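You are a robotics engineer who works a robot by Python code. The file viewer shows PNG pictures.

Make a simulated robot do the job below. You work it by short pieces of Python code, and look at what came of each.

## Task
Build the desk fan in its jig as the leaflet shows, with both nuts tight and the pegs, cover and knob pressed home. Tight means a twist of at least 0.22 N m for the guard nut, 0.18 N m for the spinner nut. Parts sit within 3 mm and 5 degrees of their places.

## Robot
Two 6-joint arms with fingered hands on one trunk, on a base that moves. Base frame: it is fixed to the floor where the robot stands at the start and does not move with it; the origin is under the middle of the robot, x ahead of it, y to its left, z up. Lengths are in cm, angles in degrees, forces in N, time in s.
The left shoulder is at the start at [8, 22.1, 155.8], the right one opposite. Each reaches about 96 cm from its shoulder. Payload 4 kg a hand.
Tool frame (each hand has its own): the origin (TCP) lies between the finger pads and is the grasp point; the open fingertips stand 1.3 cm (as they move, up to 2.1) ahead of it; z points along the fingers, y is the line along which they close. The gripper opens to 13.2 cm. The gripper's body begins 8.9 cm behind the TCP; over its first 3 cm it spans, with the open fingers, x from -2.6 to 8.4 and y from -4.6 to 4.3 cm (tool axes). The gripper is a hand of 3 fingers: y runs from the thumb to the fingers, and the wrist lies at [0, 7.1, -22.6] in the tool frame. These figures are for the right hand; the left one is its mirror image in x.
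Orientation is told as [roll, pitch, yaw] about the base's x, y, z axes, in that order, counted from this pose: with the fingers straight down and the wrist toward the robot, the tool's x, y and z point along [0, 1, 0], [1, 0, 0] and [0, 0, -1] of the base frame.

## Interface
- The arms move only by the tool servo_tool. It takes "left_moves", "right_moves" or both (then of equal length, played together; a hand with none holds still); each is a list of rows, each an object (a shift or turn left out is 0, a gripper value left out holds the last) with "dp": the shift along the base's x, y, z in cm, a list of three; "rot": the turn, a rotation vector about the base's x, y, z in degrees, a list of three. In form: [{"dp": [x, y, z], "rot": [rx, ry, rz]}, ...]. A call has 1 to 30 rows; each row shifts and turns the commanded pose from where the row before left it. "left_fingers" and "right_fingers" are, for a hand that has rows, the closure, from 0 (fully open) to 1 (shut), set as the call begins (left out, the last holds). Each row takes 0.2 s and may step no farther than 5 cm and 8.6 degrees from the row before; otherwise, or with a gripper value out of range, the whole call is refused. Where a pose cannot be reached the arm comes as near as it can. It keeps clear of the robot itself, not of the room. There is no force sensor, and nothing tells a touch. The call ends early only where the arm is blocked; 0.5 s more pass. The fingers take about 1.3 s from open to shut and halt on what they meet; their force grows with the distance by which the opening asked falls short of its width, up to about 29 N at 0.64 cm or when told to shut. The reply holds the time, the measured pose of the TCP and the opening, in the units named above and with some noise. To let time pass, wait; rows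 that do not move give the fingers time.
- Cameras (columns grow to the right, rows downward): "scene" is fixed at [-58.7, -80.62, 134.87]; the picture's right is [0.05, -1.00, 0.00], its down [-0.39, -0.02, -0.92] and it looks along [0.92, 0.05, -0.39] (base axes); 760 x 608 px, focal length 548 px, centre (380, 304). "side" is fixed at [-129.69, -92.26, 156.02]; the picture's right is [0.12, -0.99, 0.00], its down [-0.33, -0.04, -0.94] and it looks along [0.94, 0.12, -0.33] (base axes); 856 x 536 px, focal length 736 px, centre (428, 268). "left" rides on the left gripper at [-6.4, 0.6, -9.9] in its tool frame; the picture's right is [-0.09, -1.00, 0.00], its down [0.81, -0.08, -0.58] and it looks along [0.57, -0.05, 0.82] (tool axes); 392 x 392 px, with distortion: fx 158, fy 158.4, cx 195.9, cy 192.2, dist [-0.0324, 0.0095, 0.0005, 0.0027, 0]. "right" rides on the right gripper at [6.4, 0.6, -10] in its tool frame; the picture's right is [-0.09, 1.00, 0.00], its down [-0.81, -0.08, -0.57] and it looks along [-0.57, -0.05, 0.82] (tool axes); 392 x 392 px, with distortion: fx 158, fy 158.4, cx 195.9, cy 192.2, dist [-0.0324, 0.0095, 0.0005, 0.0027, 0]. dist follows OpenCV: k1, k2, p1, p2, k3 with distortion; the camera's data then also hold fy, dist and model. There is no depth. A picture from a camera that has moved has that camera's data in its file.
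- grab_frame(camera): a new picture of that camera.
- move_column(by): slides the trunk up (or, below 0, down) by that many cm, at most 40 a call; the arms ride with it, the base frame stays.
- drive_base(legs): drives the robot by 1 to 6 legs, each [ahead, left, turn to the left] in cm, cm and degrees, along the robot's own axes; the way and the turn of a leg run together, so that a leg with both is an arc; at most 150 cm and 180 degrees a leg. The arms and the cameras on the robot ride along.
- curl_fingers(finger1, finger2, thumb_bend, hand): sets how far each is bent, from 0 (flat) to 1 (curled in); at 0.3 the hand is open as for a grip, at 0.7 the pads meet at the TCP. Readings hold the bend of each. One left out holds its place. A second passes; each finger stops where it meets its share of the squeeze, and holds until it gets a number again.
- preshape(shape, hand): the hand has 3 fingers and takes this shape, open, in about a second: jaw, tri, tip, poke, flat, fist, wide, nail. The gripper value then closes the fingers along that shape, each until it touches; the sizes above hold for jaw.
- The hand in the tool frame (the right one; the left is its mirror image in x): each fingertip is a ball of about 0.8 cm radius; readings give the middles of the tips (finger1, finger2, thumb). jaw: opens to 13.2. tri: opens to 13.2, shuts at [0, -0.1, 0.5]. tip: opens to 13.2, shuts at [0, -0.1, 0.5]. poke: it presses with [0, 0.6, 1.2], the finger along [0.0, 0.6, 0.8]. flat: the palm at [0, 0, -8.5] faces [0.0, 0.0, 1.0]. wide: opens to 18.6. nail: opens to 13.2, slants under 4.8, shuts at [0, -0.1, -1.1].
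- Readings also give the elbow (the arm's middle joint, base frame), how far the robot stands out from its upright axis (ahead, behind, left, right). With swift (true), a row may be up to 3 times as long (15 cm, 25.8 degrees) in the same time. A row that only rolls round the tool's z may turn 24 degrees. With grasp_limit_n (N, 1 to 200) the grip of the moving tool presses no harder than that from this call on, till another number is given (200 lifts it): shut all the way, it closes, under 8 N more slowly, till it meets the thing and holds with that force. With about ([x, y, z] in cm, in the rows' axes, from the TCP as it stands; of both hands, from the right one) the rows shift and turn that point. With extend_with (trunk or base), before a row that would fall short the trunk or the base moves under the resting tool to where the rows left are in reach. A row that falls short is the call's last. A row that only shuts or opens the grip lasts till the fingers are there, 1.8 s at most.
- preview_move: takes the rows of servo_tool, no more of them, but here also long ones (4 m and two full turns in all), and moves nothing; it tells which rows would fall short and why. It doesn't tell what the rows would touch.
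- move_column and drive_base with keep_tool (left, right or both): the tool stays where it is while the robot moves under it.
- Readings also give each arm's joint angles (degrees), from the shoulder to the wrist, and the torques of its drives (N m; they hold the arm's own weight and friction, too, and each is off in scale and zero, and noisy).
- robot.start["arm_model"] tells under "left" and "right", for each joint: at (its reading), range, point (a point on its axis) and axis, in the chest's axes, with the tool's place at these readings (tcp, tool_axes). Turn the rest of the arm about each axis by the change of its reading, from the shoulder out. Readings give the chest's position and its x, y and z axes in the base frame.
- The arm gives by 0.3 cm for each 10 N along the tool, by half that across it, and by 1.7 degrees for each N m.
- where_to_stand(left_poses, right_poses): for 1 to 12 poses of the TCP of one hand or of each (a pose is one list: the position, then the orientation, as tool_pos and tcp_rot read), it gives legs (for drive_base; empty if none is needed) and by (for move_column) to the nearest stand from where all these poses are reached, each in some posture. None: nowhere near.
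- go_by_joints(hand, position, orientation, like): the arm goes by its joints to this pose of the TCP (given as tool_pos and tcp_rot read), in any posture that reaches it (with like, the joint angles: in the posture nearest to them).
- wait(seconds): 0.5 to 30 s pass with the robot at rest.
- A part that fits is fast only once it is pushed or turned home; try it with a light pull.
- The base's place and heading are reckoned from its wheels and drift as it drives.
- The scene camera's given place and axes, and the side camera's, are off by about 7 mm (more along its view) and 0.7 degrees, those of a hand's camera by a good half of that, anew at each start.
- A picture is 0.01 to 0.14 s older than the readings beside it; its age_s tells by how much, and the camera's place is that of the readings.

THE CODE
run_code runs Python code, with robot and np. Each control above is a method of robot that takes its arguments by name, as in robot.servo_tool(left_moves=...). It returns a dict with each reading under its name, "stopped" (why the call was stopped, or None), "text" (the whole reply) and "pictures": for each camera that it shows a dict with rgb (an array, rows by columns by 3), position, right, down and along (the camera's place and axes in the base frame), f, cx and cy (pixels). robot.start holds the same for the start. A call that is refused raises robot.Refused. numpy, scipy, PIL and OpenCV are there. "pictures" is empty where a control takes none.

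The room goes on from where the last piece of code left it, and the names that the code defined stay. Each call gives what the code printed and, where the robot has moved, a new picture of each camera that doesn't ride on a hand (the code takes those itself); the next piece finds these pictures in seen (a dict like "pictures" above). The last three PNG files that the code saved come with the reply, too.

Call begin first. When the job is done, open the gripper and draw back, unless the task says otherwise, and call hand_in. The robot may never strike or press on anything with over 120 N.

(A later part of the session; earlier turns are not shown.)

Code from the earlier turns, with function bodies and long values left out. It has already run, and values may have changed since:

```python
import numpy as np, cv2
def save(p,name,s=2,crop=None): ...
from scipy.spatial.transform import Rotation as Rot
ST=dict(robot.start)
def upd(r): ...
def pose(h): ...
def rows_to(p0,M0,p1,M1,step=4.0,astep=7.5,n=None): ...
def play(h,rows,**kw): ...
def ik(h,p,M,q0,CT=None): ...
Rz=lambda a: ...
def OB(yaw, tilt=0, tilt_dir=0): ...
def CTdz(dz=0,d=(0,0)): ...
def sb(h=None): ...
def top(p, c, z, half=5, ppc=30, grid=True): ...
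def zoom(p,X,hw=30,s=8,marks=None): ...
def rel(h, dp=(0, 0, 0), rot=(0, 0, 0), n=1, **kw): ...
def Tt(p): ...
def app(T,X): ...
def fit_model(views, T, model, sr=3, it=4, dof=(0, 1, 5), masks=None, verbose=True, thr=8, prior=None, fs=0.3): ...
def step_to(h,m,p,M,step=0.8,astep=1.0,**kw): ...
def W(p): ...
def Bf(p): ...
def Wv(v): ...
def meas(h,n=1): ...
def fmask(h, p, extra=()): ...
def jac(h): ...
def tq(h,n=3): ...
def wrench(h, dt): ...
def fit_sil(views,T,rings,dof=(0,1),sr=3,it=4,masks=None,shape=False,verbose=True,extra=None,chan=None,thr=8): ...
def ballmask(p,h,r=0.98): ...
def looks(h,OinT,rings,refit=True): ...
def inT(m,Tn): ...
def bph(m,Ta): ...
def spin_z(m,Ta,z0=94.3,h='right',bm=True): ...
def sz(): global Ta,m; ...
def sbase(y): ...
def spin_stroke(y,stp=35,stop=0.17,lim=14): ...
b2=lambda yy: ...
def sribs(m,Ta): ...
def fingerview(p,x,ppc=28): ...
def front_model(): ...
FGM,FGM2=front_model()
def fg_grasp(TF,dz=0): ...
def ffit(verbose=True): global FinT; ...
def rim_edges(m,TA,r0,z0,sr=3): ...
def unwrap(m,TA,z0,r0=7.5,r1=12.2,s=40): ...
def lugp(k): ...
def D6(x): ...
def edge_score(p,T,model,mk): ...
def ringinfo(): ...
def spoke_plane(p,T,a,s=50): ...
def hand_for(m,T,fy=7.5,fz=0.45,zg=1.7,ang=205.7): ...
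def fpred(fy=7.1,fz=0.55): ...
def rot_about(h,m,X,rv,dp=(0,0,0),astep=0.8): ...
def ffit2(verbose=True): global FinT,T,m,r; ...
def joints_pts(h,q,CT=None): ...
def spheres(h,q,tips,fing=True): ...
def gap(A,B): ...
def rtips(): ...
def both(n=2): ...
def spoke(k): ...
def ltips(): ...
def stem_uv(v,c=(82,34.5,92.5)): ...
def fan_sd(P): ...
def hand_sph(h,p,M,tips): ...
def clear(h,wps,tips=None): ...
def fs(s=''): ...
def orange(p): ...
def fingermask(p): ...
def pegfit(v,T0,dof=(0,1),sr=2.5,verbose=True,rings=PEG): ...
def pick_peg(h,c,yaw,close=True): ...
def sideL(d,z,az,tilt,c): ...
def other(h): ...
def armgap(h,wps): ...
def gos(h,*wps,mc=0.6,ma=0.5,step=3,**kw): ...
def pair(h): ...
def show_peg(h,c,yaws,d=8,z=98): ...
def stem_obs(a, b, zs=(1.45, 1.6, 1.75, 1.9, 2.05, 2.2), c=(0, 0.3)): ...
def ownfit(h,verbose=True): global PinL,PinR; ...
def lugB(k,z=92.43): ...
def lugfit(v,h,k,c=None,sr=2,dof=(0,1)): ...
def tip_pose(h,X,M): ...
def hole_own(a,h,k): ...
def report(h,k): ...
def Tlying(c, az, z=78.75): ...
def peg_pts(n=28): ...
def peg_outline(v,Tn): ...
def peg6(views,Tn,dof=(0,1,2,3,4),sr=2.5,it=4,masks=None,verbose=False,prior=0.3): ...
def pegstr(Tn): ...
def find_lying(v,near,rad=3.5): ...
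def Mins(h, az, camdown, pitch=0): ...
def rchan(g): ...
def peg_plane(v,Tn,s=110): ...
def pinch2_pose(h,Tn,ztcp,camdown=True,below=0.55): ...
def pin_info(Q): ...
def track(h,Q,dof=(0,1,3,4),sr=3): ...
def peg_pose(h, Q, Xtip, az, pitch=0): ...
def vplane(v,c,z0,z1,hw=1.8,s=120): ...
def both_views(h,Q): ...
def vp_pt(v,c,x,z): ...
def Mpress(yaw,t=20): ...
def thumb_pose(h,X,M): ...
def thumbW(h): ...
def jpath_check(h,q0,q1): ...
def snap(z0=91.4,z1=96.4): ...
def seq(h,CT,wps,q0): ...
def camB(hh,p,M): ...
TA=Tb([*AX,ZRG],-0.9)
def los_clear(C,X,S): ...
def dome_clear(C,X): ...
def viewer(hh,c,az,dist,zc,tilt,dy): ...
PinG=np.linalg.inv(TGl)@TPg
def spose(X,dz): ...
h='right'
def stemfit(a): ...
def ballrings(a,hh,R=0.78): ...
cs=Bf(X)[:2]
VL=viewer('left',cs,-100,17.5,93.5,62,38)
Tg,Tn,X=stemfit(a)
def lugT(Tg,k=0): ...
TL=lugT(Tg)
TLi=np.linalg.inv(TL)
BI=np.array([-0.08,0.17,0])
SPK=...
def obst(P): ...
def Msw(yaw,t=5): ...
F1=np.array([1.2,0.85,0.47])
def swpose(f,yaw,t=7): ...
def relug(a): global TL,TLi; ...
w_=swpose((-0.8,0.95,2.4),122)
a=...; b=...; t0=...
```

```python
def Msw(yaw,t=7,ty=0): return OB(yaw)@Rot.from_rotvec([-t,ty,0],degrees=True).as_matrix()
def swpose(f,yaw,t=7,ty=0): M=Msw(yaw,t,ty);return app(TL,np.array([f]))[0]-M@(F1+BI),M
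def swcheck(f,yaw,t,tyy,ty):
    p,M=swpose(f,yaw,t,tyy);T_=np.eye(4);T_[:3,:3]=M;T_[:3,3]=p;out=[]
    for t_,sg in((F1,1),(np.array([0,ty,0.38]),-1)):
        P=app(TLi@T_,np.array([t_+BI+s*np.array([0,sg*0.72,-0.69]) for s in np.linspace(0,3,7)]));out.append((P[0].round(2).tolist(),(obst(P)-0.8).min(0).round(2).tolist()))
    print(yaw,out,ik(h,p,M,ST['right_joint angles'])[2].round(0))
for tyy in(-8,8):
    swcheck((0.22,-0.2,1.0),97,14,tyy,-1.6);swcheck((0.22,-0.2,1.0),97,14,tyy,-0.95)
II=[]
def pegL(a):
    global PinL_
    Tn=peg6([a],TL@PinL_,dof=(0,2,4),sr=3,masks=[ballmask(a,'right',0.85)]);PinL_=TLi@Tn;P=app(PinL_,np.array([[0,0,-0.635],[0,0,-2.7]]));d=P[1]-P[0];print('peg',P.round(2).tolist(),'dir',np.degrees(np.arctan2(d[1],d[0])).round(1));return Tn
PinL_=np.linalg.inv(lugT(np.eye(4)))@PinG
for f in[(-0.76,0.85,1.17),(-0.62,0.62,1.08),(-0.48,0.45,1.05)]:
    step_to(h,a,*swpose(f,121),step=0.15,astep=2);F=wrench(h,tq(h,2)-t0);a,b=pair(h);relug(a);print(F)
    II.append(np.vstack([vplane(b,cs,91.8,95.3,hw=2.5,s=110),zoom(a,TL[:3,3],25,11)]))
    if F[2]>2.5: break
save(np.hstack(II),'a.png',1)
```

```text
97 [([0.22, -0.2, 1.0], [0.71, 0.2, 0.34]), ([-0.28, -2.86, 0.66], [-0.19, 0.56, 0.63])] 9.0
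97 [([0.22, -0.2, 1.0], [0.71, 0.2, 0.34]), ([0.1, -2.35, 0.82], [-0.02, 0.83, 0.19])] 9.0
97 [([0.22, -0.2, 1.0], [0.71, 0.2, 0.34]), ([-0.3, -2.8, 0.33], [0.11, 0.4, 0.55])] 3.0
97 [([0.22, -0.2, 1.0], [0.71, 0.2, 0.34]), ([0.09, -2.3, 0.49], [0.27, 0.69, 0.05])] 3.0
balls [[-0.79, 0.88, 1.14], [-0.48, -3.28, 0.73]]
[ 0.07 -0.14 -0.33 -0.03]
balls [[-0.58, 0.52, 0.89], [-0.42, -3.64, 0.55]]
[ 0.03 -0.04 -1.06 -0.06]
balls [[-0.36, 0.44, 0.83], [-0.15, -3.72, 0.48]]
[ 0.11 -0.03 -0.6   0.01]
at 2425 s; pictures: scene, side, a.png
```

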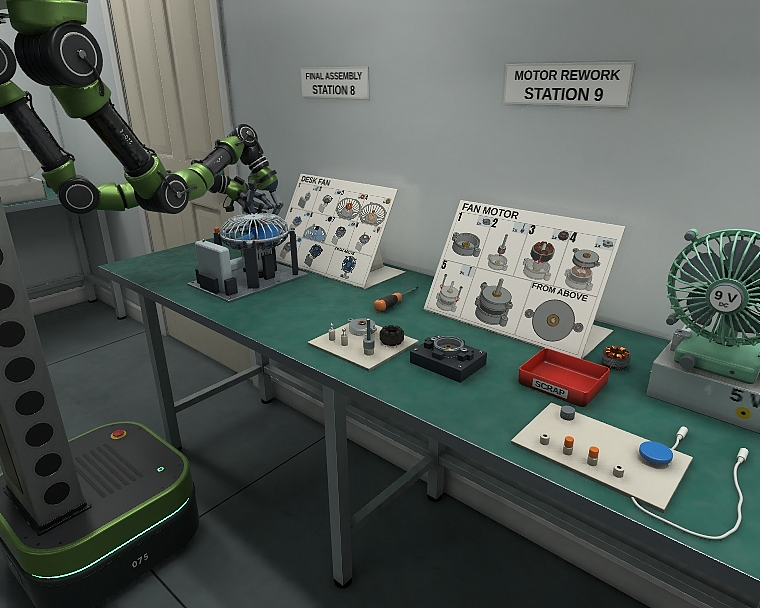

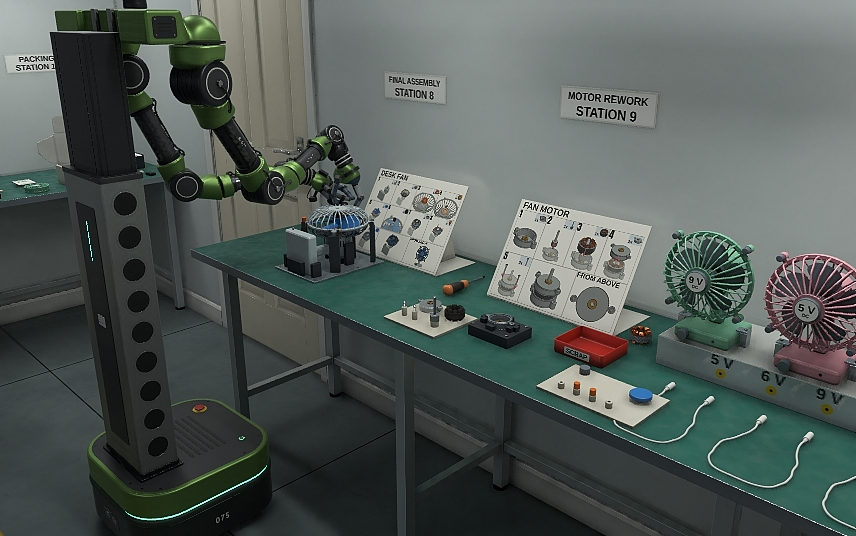

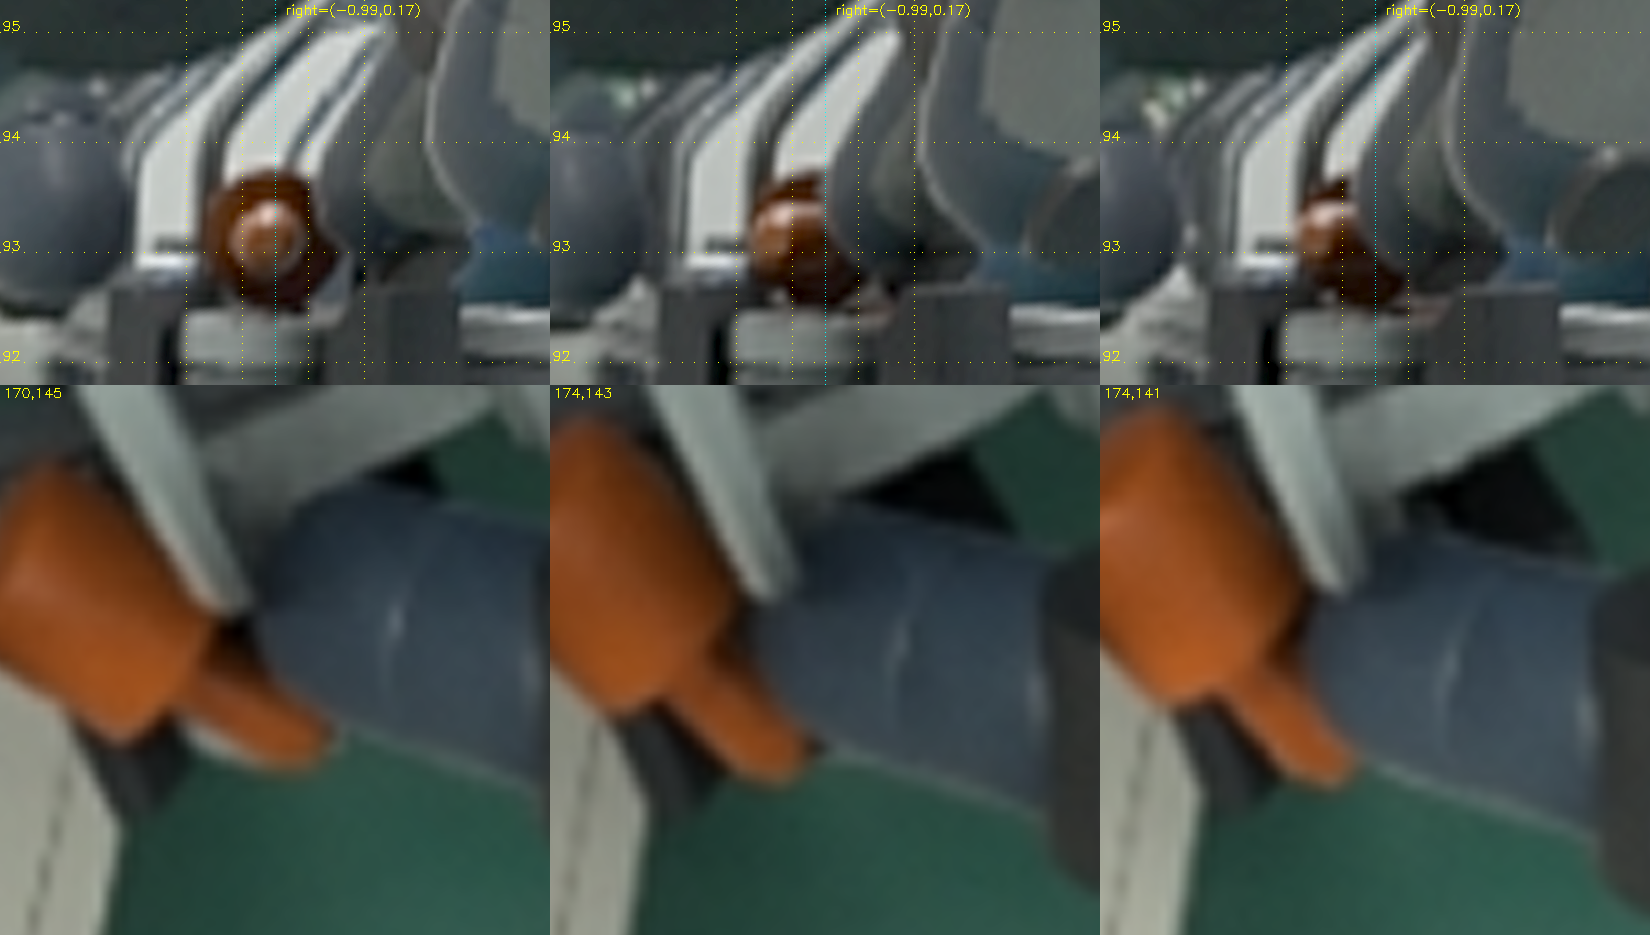

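```python
cur=swpose((-0.42,0.45,1.0),121)
def swgo(f,yaw,t,ty):
    global cur
    w_=swpose(f,yaw,t,ty);n=int(max(2,np.ceil(np.degrees(np.linalg.norm(Rot.from_matrix(w_[1]@cur[1].T).as_rotvec()))/2.0),np.ceil(np.linalg.norm(w_[0]-cur[0])/0.2)))
    play(h,rows_to(*cur,*w_,n=n));cur=w_
print('gap',armgap(h,[swpose((0.2,-0.2,1.0),100,13,6)]));swcheck((0.2,-0.2,1.0),100,13,6,-1.9)
upd(robot.curl_fingers(thumb_bend=0.63,hand='right'))
II=[]
for f,yaw,t,ty in[((-0.22,0.22,1.02),113,9,2),((0.0,0.0,1.02),106,11,4)]:
    swgo(f,yaw,t,ty);F=wrench(h,tq(h,2)-t0);a,b=pair(h);print(F,ST['right_fingertips'])
    Tg=fit_model([a],TA,FGM2,sr=2.5,dof=(0,1,2,5),masks=[fmask('right',a)],verbose=False);print(app(np.linalg.inv(lugT(Tg))@Tt(a),np.array(ST['right_fingertips'])+BI)[[0,2]].round(2).tolist())
    II.append(np.vstack([vplane(b,cs,91.8,95.3,hw=3.5,s=110),zoom(a,TL[:3,3]+Wv([0.3,-1,0.6]),35,11)]))
save(np.hstack(II),'a.png',1)
```

```text
gap 0.64759662750035
100 [([0.2, -0.2, 1.0], [0.69, 0.2, 0.34]), ([-0.32, -3.08, 0.35], [0.33, 0.47, 0.83])] 5.0
[ 0.3  -0.37 -1.98  0.02] [[1.13, 0.8, 0.59], [-1.23, 4.61, 0.46], [0.0, -2.14, 0.4]]
[[-0.26, 0.19, 1.0], [-0.24, -2.95, 0.69]]
[ 0.45 -0.21 -1.93  0.01] [[1.13, 0.8, 0.59], [-1.23, 4.61, 0.46], [0.0, -2.14, 0.4]]
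[[0.01, -0.05, 0.98], [-0.37, -3.14, 0.52]]
at 2432 s; pictures: scene, side, a.png
```

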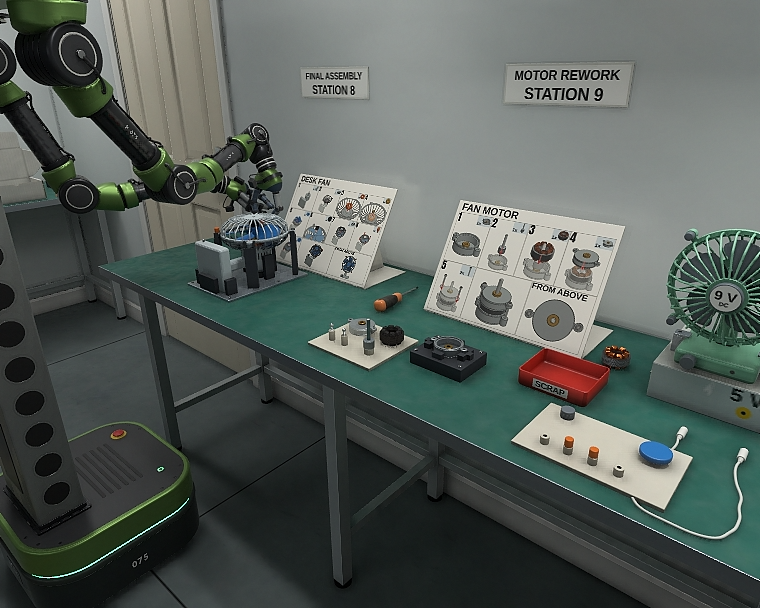

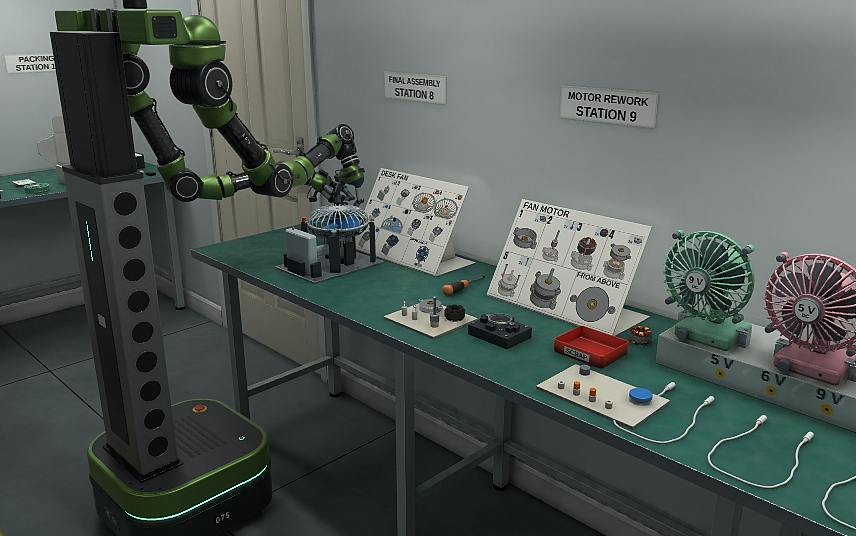

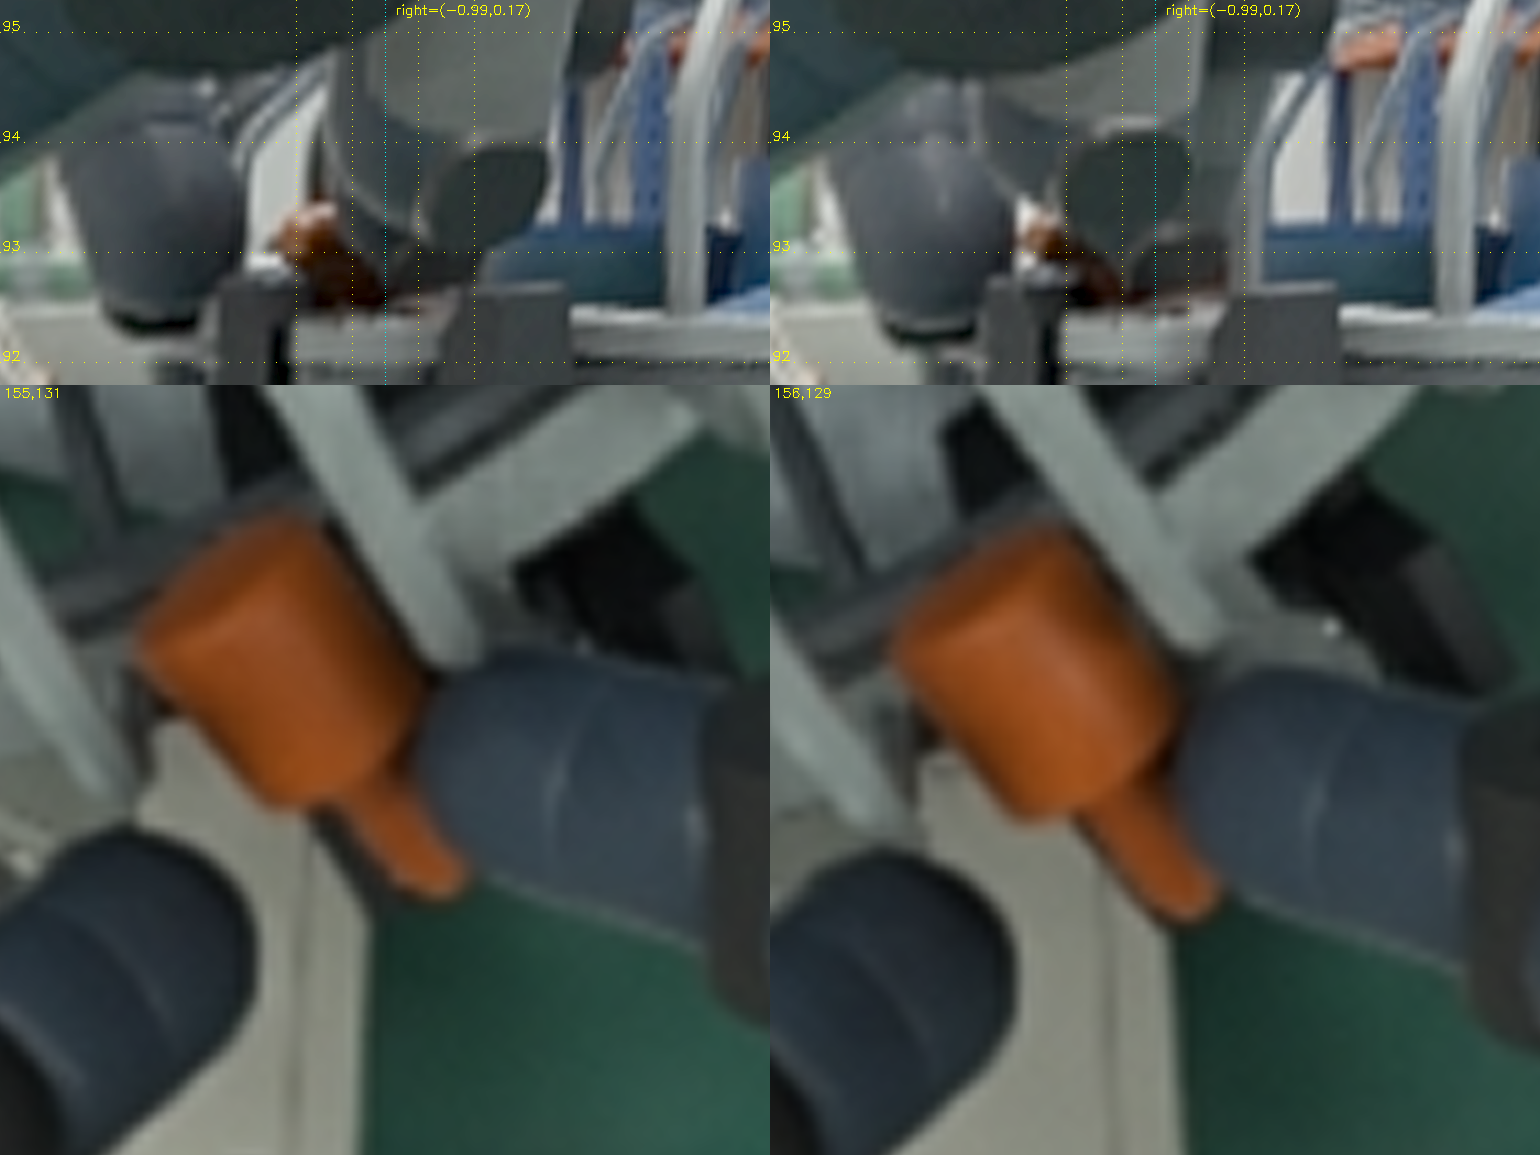

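```python
gos('left',(VL[0]+Wv([-1,9,0]),VL[1]),(W([88,76,97]),OB(-150)),astep=6,ma=0.3)
upd(robot.curl_fingers(finger2=0.58,hand='right'))
II=[]
swgo((0.2,-0.24,1.0),100,13,6);t0=tq(h,2)
def lookL():
    a=meas(h);Tg=fit_model([a],TA,FGM2,sr=2.5,dof=(0,1,2,5),masks=[fmask('right',a)],verbose=False);print(app(np.linalg.inv(lugT(Tg))@Tt(a),np.array(ST['right_fingertips'])+BI)[[0,2]].round(2).tolist(),ST['right_fingertips'])
    II.append(zoom(a,TL[:3,3]+Wv([0.5,-1,0.6]),35,11));return a
a=lookL()
upd(robot.curl_fingers(thumb_bend=0.68,hand='right'));a=lookL();print(wrench(h,tq(h,2)-t0))
save(np.hstack(II),'a.png',1)
```

```text
[[0.42, -0.37, 0.93], [-0.26, -3.39, 0.35]] [[1.13, 0.8, 0.59], [-1.17, 2.9, 0.58], [0.0, -2.14, 0.4]]
[[0.43, -0.36, 0.95], [0.29, -2.63, 0.59]] [[1.13, 0.8, 0.59], [-1.17, 2.9, 0.58], [-0.02, -1.18, 0.39]]
[-0.21 -0.    0.    0.02]
at 2443 s; pictures: scene, side, a.png
```

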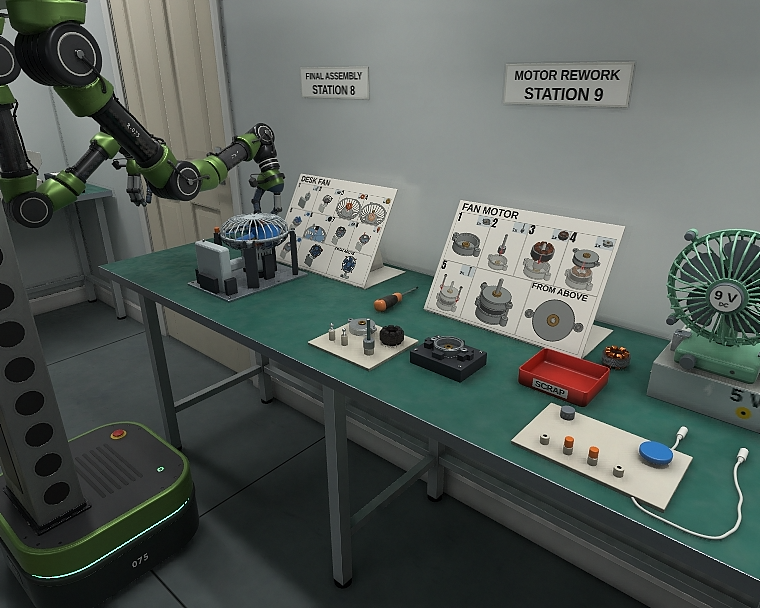

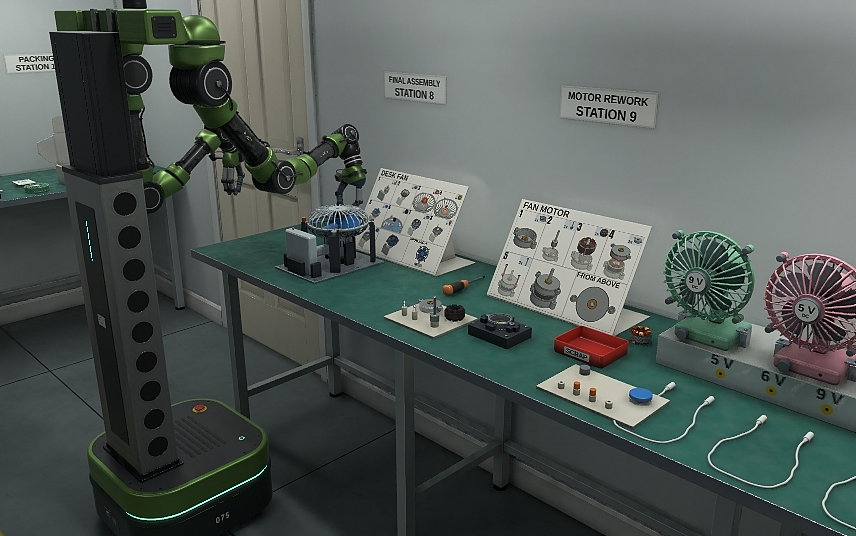

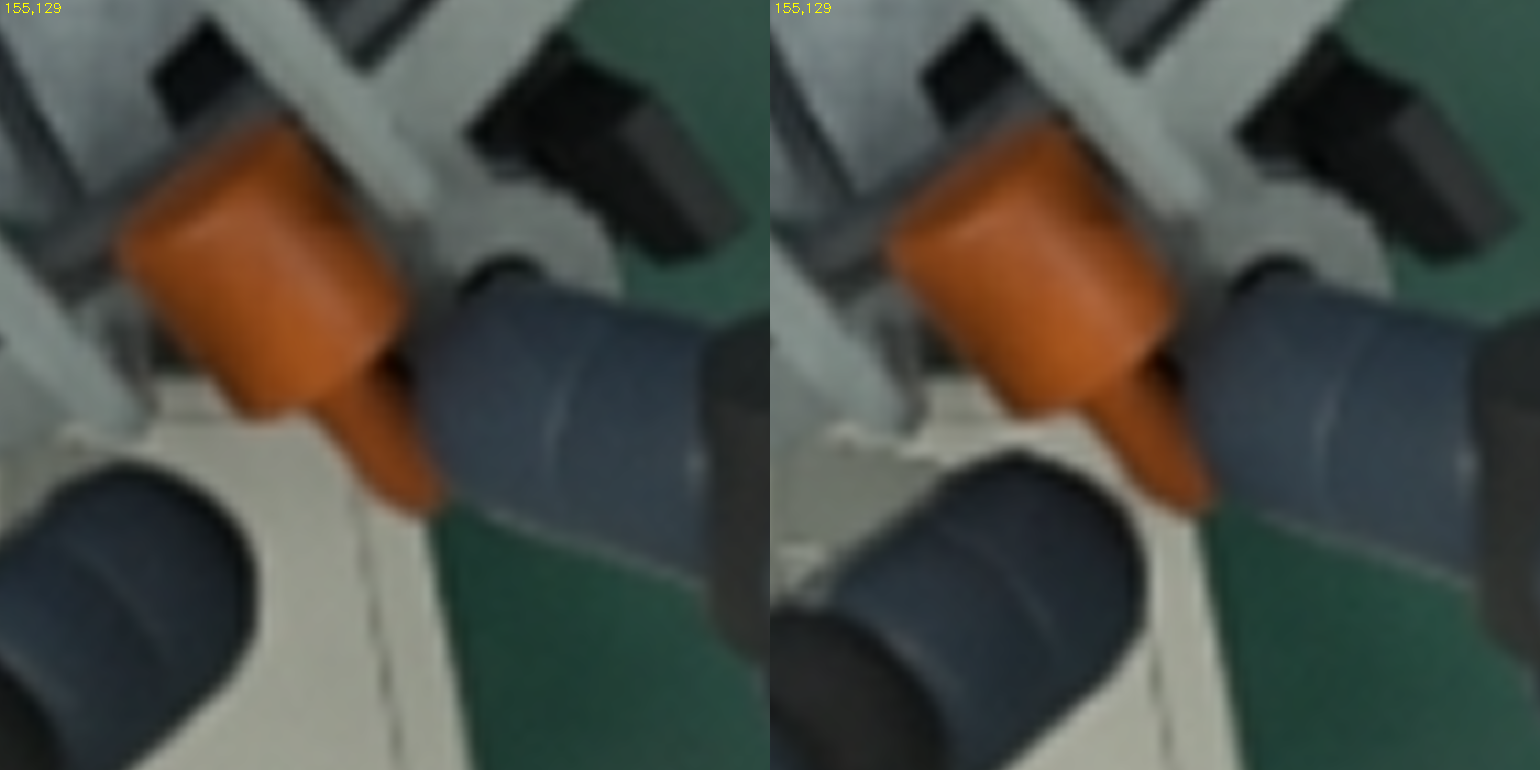

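```python
def pegnow(a,T0=None):
    Tg=fit_model([a],TA,FGM2,sr=2.5,dof=(0,1,2,5),masks=[fmask('right',a)],verbose=False);L=lugT(Tg)
    if T0 is None: T0=Tlying(Bf(app(L,np.array([[-1.35,-1.1,0]]))[0]),36,Bf(L[:3,3])[2]+0.66)
    Tn=peg6([a],T0,dof=(0,2,4),sr=3,it=5,masks=[ballmask(a,'right',0.85)]);Li=np.linalg.inv(L)
    P=app(Li@Tn,np.array([[0,0,-0.635],[0,0,-2.7]]));tp=np.array(ST['right_fingertips'])+BI
    print('peg',P.round(2).tolist(),'balls in peg frame',app(np.linalg.inv(Tn)@Tt(a),tp[[0,2]]).round(2).tolist());return Tn
II=[];a=meas(h);Tn=pegnow(a)
swgo((0.2,-0.12,1.0),100,13,6);swgo((-0.1,-0.1,1.0),100,13,6);a=meas(h);Tn=pegnow(a,Tn);print(wrench(h,tq(h,2)-t0))
II.append(zoom(a,TL[:3,3]+Wv([0.5,-1,0.6]),35,11,app(Tn,peg_outline(a,Tn)[:,:3])))
swgo((-0.1,-0.2,1.0),100,13,6);a=meas(h);Tn=pegnow(a,Tn);print(wrench(h,tq(h,2)-t0))
II.append(zoom(a,TL[:3,3]+Wv([0.5,-1,0.6]),35,11,app(Tn,peg_outline(a,Tn)[:,:3])))
save(np.hstack(II),'a.png',1)
```

```text
peg [[-1.4, -1.22, 0.66], [0.66, -1.32, 0.66]] balls in peg frame [[-0.94, 0.29, -2.41], [1.33, -0.07, -2.39]]
peg [[-1.6, -1.02, 0.75], [0.46, -1.08, 0.75]] balls in peg frame [[-1.02, 0.27, -2.19], [1.24, -0.1, -2.13]]
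[ 0.02 -0.08 -0.26  0.07]
peg [[-1.6, -1.02, 0.76], [0.46, -1.08, 0.76]] balls in peg frame [[-1.02, 0.27, -2.2], [1.25, -0.1, -2.14]]
[-0.34  0.02 -0.21  0.  ]
at 2448 s; pictures: scene, side, a.png
```

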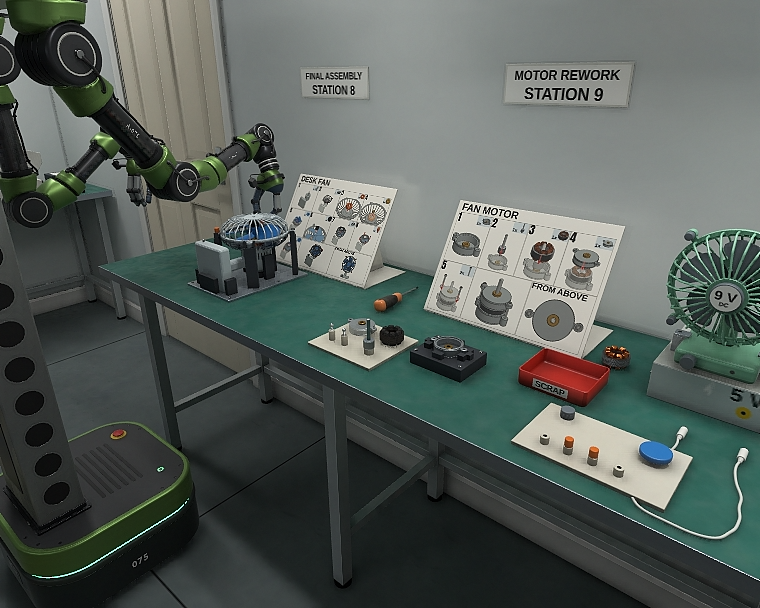

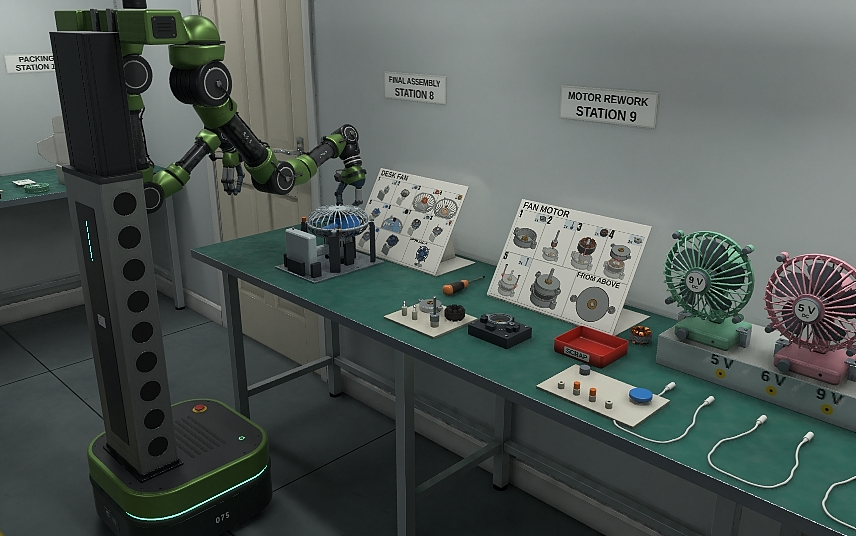

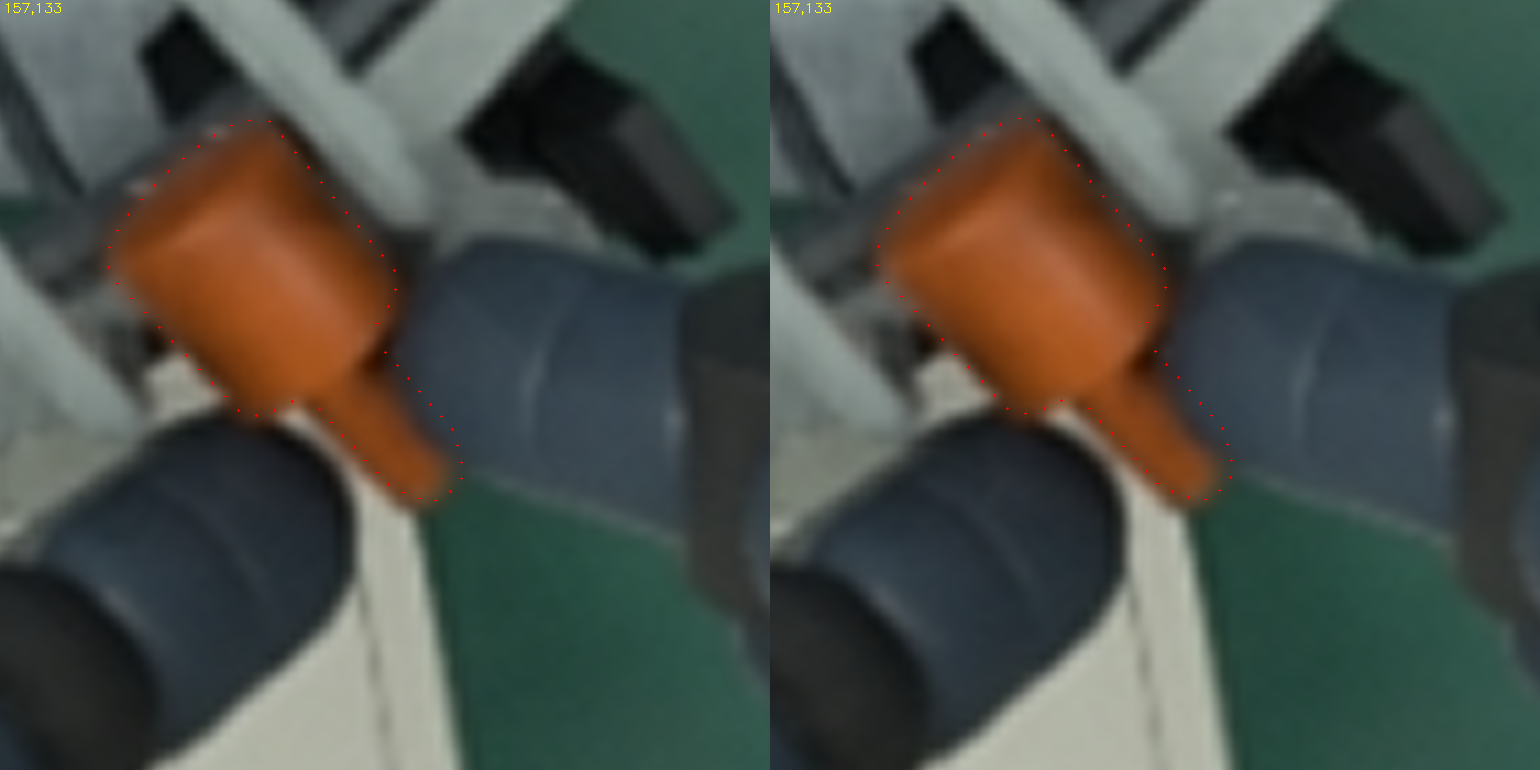

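```python
II=[];Xz=TL[:3,3]+Wv([0.5,-1,0.6]);Xt=app(np.linalg.inv(Tt(a)),Xz[None])[0]
def zl():
    a=meas(h);II.append(zoom(a,app(Tt(a),Xt[None])[0],35,8));print(ST['t'],ST['right_fingertips']);return a
upd(robot.curl_fingers(finger1=0.72,thumb_bend=0.697,hand='right'));a=zl()
er=np.array([np.cos(np.radians(40)),np.sin(np.radians(40)),0])
play(h,[{'dp':Wv(d).tolist()} for d in(0.05*er+[0,0,0.25],0.15*er+[0,0,0.3],0.3*er+[0,0,0.15])]);a=zl()
save(np.hstack(II),'a.png',1)
```

```text
2450.1 [[1.18, 0.56, 0.4], [-1.17, 2.9, 0.58], [0.04, -1.0, 0.32]]
2451.7 [[1.2, 0.4, 0.3], [-1.17, 2.9, 0.58], [0.01, -1.07, 0.42]]
at 2452 s; pictures: scene, side, a.png
```

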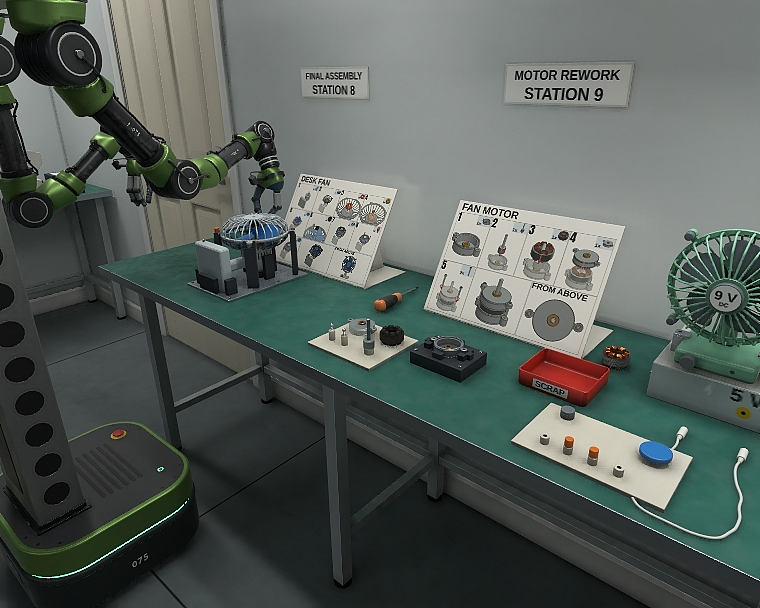

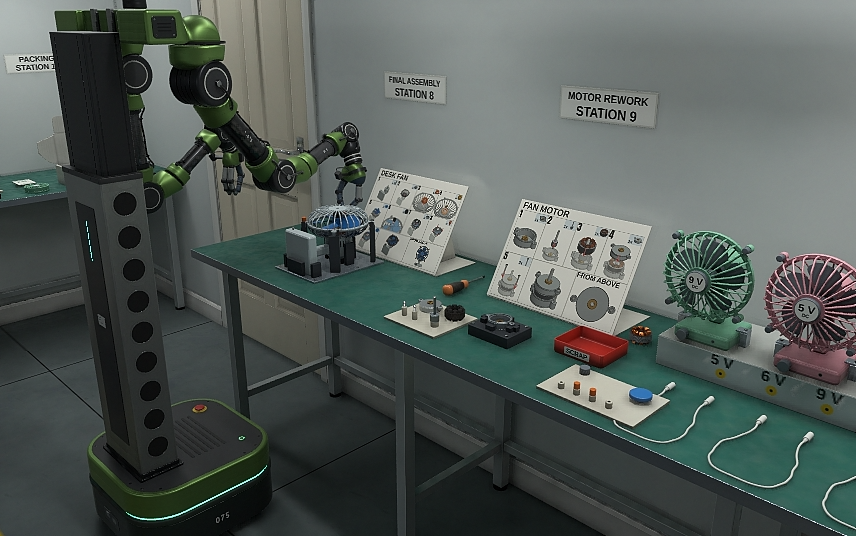

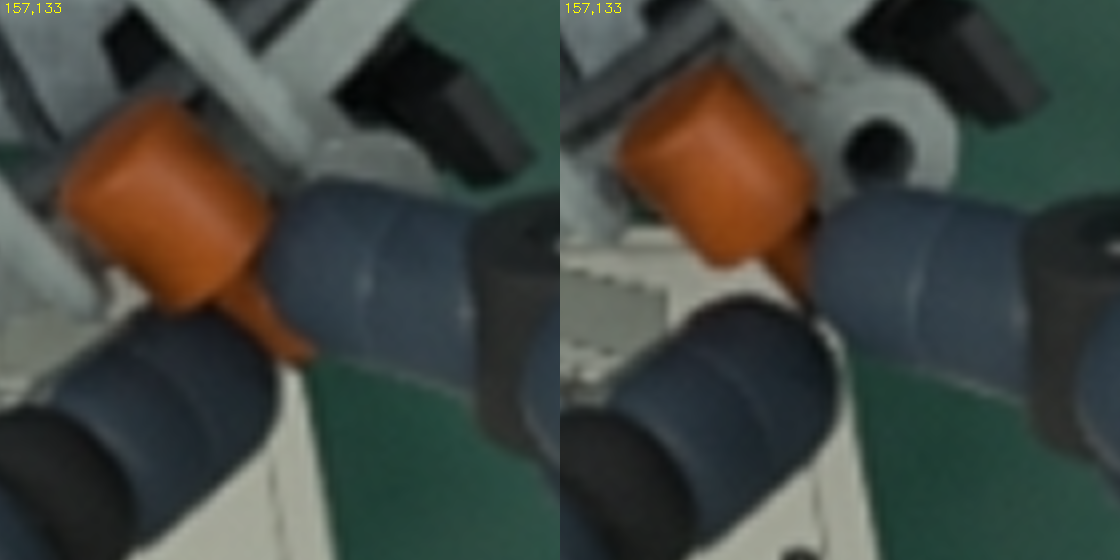

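```python
a0=a
rel(h,(0.3,0.3,1.2),n=2);upd(robot.curl_fingers(finger1=0.66,thumb_bend=0.66,hand='right'))
a=meas(h);Tn=pegnow(a)
save(np.hstack([zoom(v,TL[:3,3]+Wv([0.5,-1,0.6]),35,11,app(Tn,peg_outline(v,Tn)[:,:3])) for v in(a0,a)]),'a.png',1)
save(top(a,Bf(TL[:3,3])[:2]+[0,-0.5],93.1,3,120),'b.png',1)
```

```text
peg [[-1.22, -1.18, 0.66], [0.84, -1.27, 0.66]] balls in peg frame [[-1.64, 2.38, -2.83], [1.39, 1.73, -2.48]]
at 2455 s; pictures: scene, side, a.png, b.png
```

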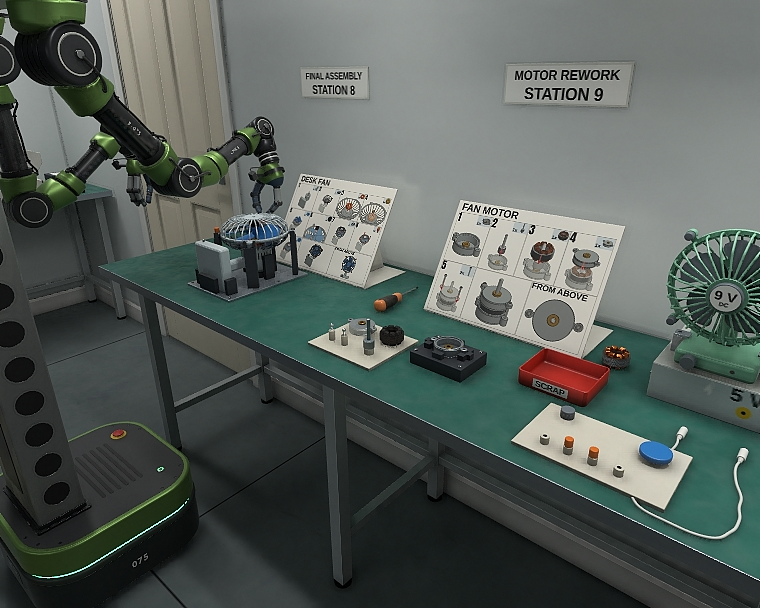

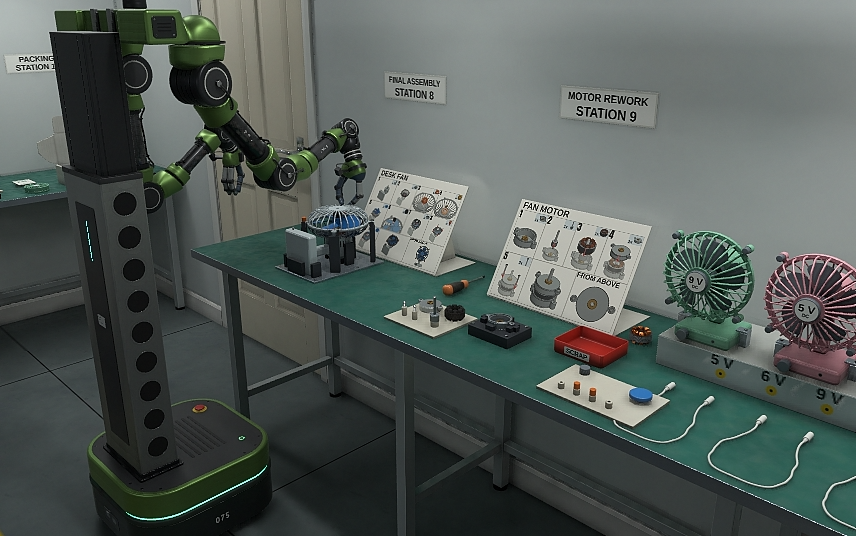

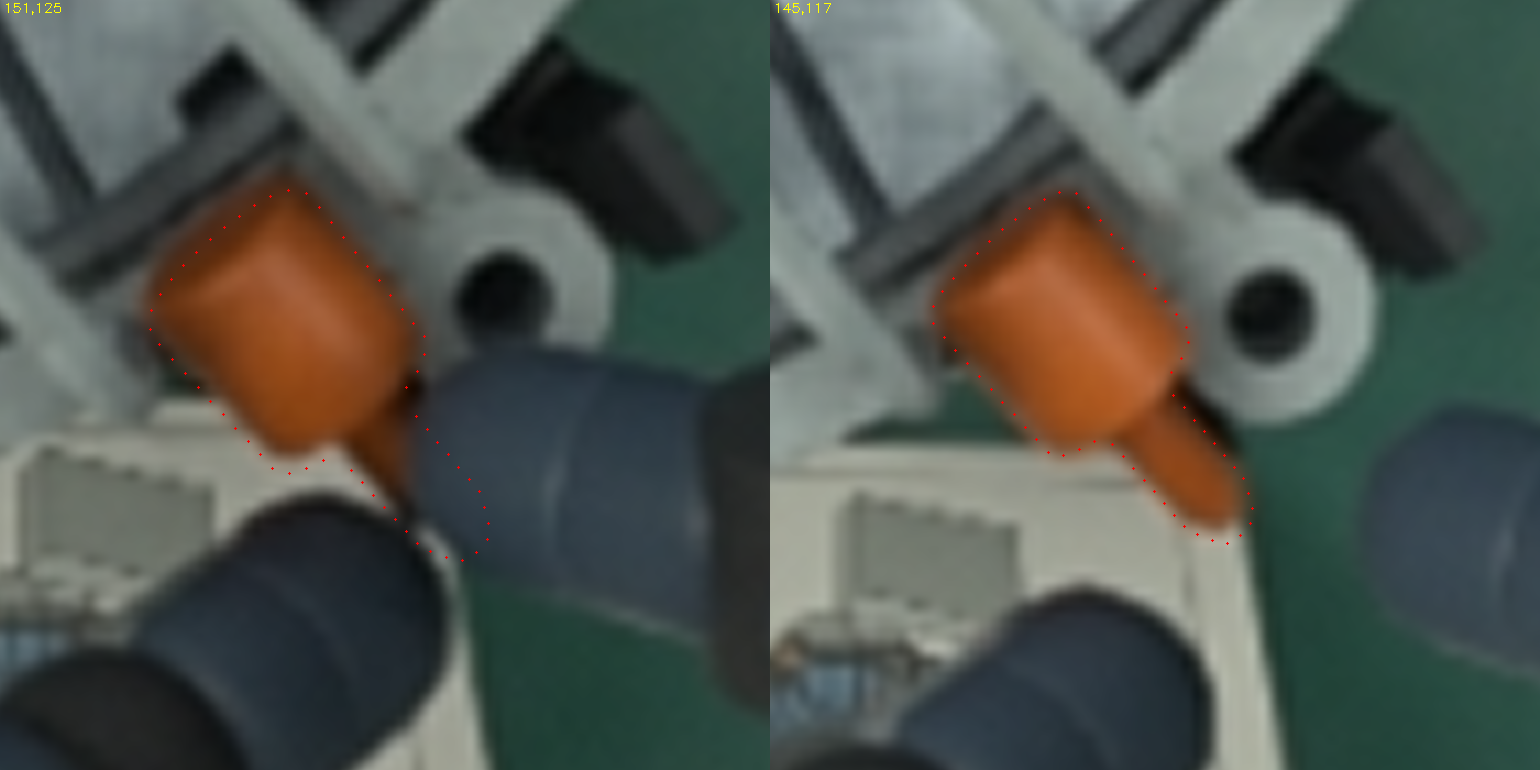

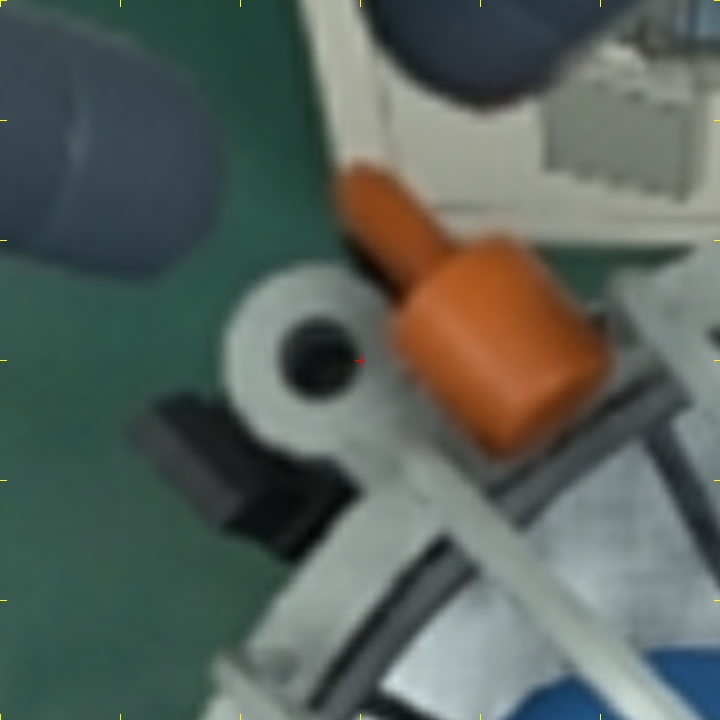

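```python
rel(h,(0,0,1.0),n=2)
upd(robot.move_column(by=4,keep_tool='both'))
upd(robot.curl_fingers(finger1=0.70,thumb_bend=0.675,hand='right'))
def Mst(azp,th):
    pa=np.array([1.2,1.78,0.09]);pa/=np.linalg.norm(pa);zz=np.array([0,0,1.]);zz=zz-pa*(zz@pa);zz/=np.linalg.norm(zz)
    n_=Wv([-np.sin(np.radians(azp)),np.cos(np.radians(azp)),0]);M=Rot.align_vectors([n_,[0,0,-1]],[pa,zz])[0].as_matrix()
    return Rot.from_rotvec(th*Wv([np.cos(np.radians(azp)),np.sin(np.radians(azp)),0]),degrees=True).as_matrix()@M
def stpose(f,M): return app(TL,np.array([f]))[0]-M@(F1+BI),M
def stcheck(f,M,ty):
    p,M=stpose(f,M);T_=np.eye(4);T_[:3,:3]=M;T_[:3,3]=p;out=[]
    for t_,sg in((F1,1),(np.array([0,ty,0.38]),-1)):
        P=app(TLi@T_,np.array([t_+BI+s*np.array([0,sg*0.72,-0.69]) for s in np.linspace(0,4,9)]));out.append((P[0].round(2).tolist(),(obst(P)-0.8).min(0).round(2).tolist()))
    S=hand_sph(h,p,M,ST['right_fingertips'])
    print(out,ik(h,p,M,ST['right_joint angles'])[2].round(0),(fan_sd(S[:12,:3])-S[:12,3]).min().round(1))
M2=Mst(41,20)
for ty in(-1.35,-0.93): stcheck((0.35,-0.3,0.93),M2,ty)
a=meas(h);relug(a)
step_to(h,a,*stpose((0.35,-0.1,2.2),M2),step=0.4,astep=2.5);a=meas(h);relug(a);Tn=pegnow(a);t0=tq(h)
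cur=stpose((0.35,-0.1,1.3),M2);step_to(h,a,*cur,step=0.3);a=meas(h);relug(a);Tn=pegnow(a);print(wrench(h,tq(h)-t0))
save(zoom(a,TL[:3,3]+Wv([0.5,-1,0.6]),35,11,app(Tn,peg_outline(a,Tn)[:,:3])),'a.png',1)
```

```text
[([0.35, -0.3, 0.93], [0.86, 0.13, 0.22]), ([-0.0, -2.63, 0.06], [0.4, 0.5, 0.38])] 9.0 4.9
[([0.35, -0.3, 0.93], [0.86, 0.13, 0.22]), ([0.25, -2.32, 0.2], [0.46, 0.69, 0.07])] 9.0 4.9
balls [[0.99, 0.1, 4.02], [0.56, -2.56, 3.4]]
balls [[0.41, -0.38, 1.92], [-0.1, -2.69, 1.02]]
peg [[-1.23, -1.37, 0.66], [0.84, -1.41, 0.66]] balls in peg frame [[-1.02, 1.26, -2.25], [1.3, 0.36, -1.78]]
balls [[0.36, -0.05, 1.35], [-0.08, -2.38, 0.46]]
peg [[-1.32, -1.03, 0.66], [0.74, -0.84, 0.66]] balls in peg frame [[-0.82, 0.69, -2.4], [1.45, -0.2, -1.74]]
[-0.05 -0.09 -0.04  0.07]
at 2466 s; pictures: scene, side, a.png
```

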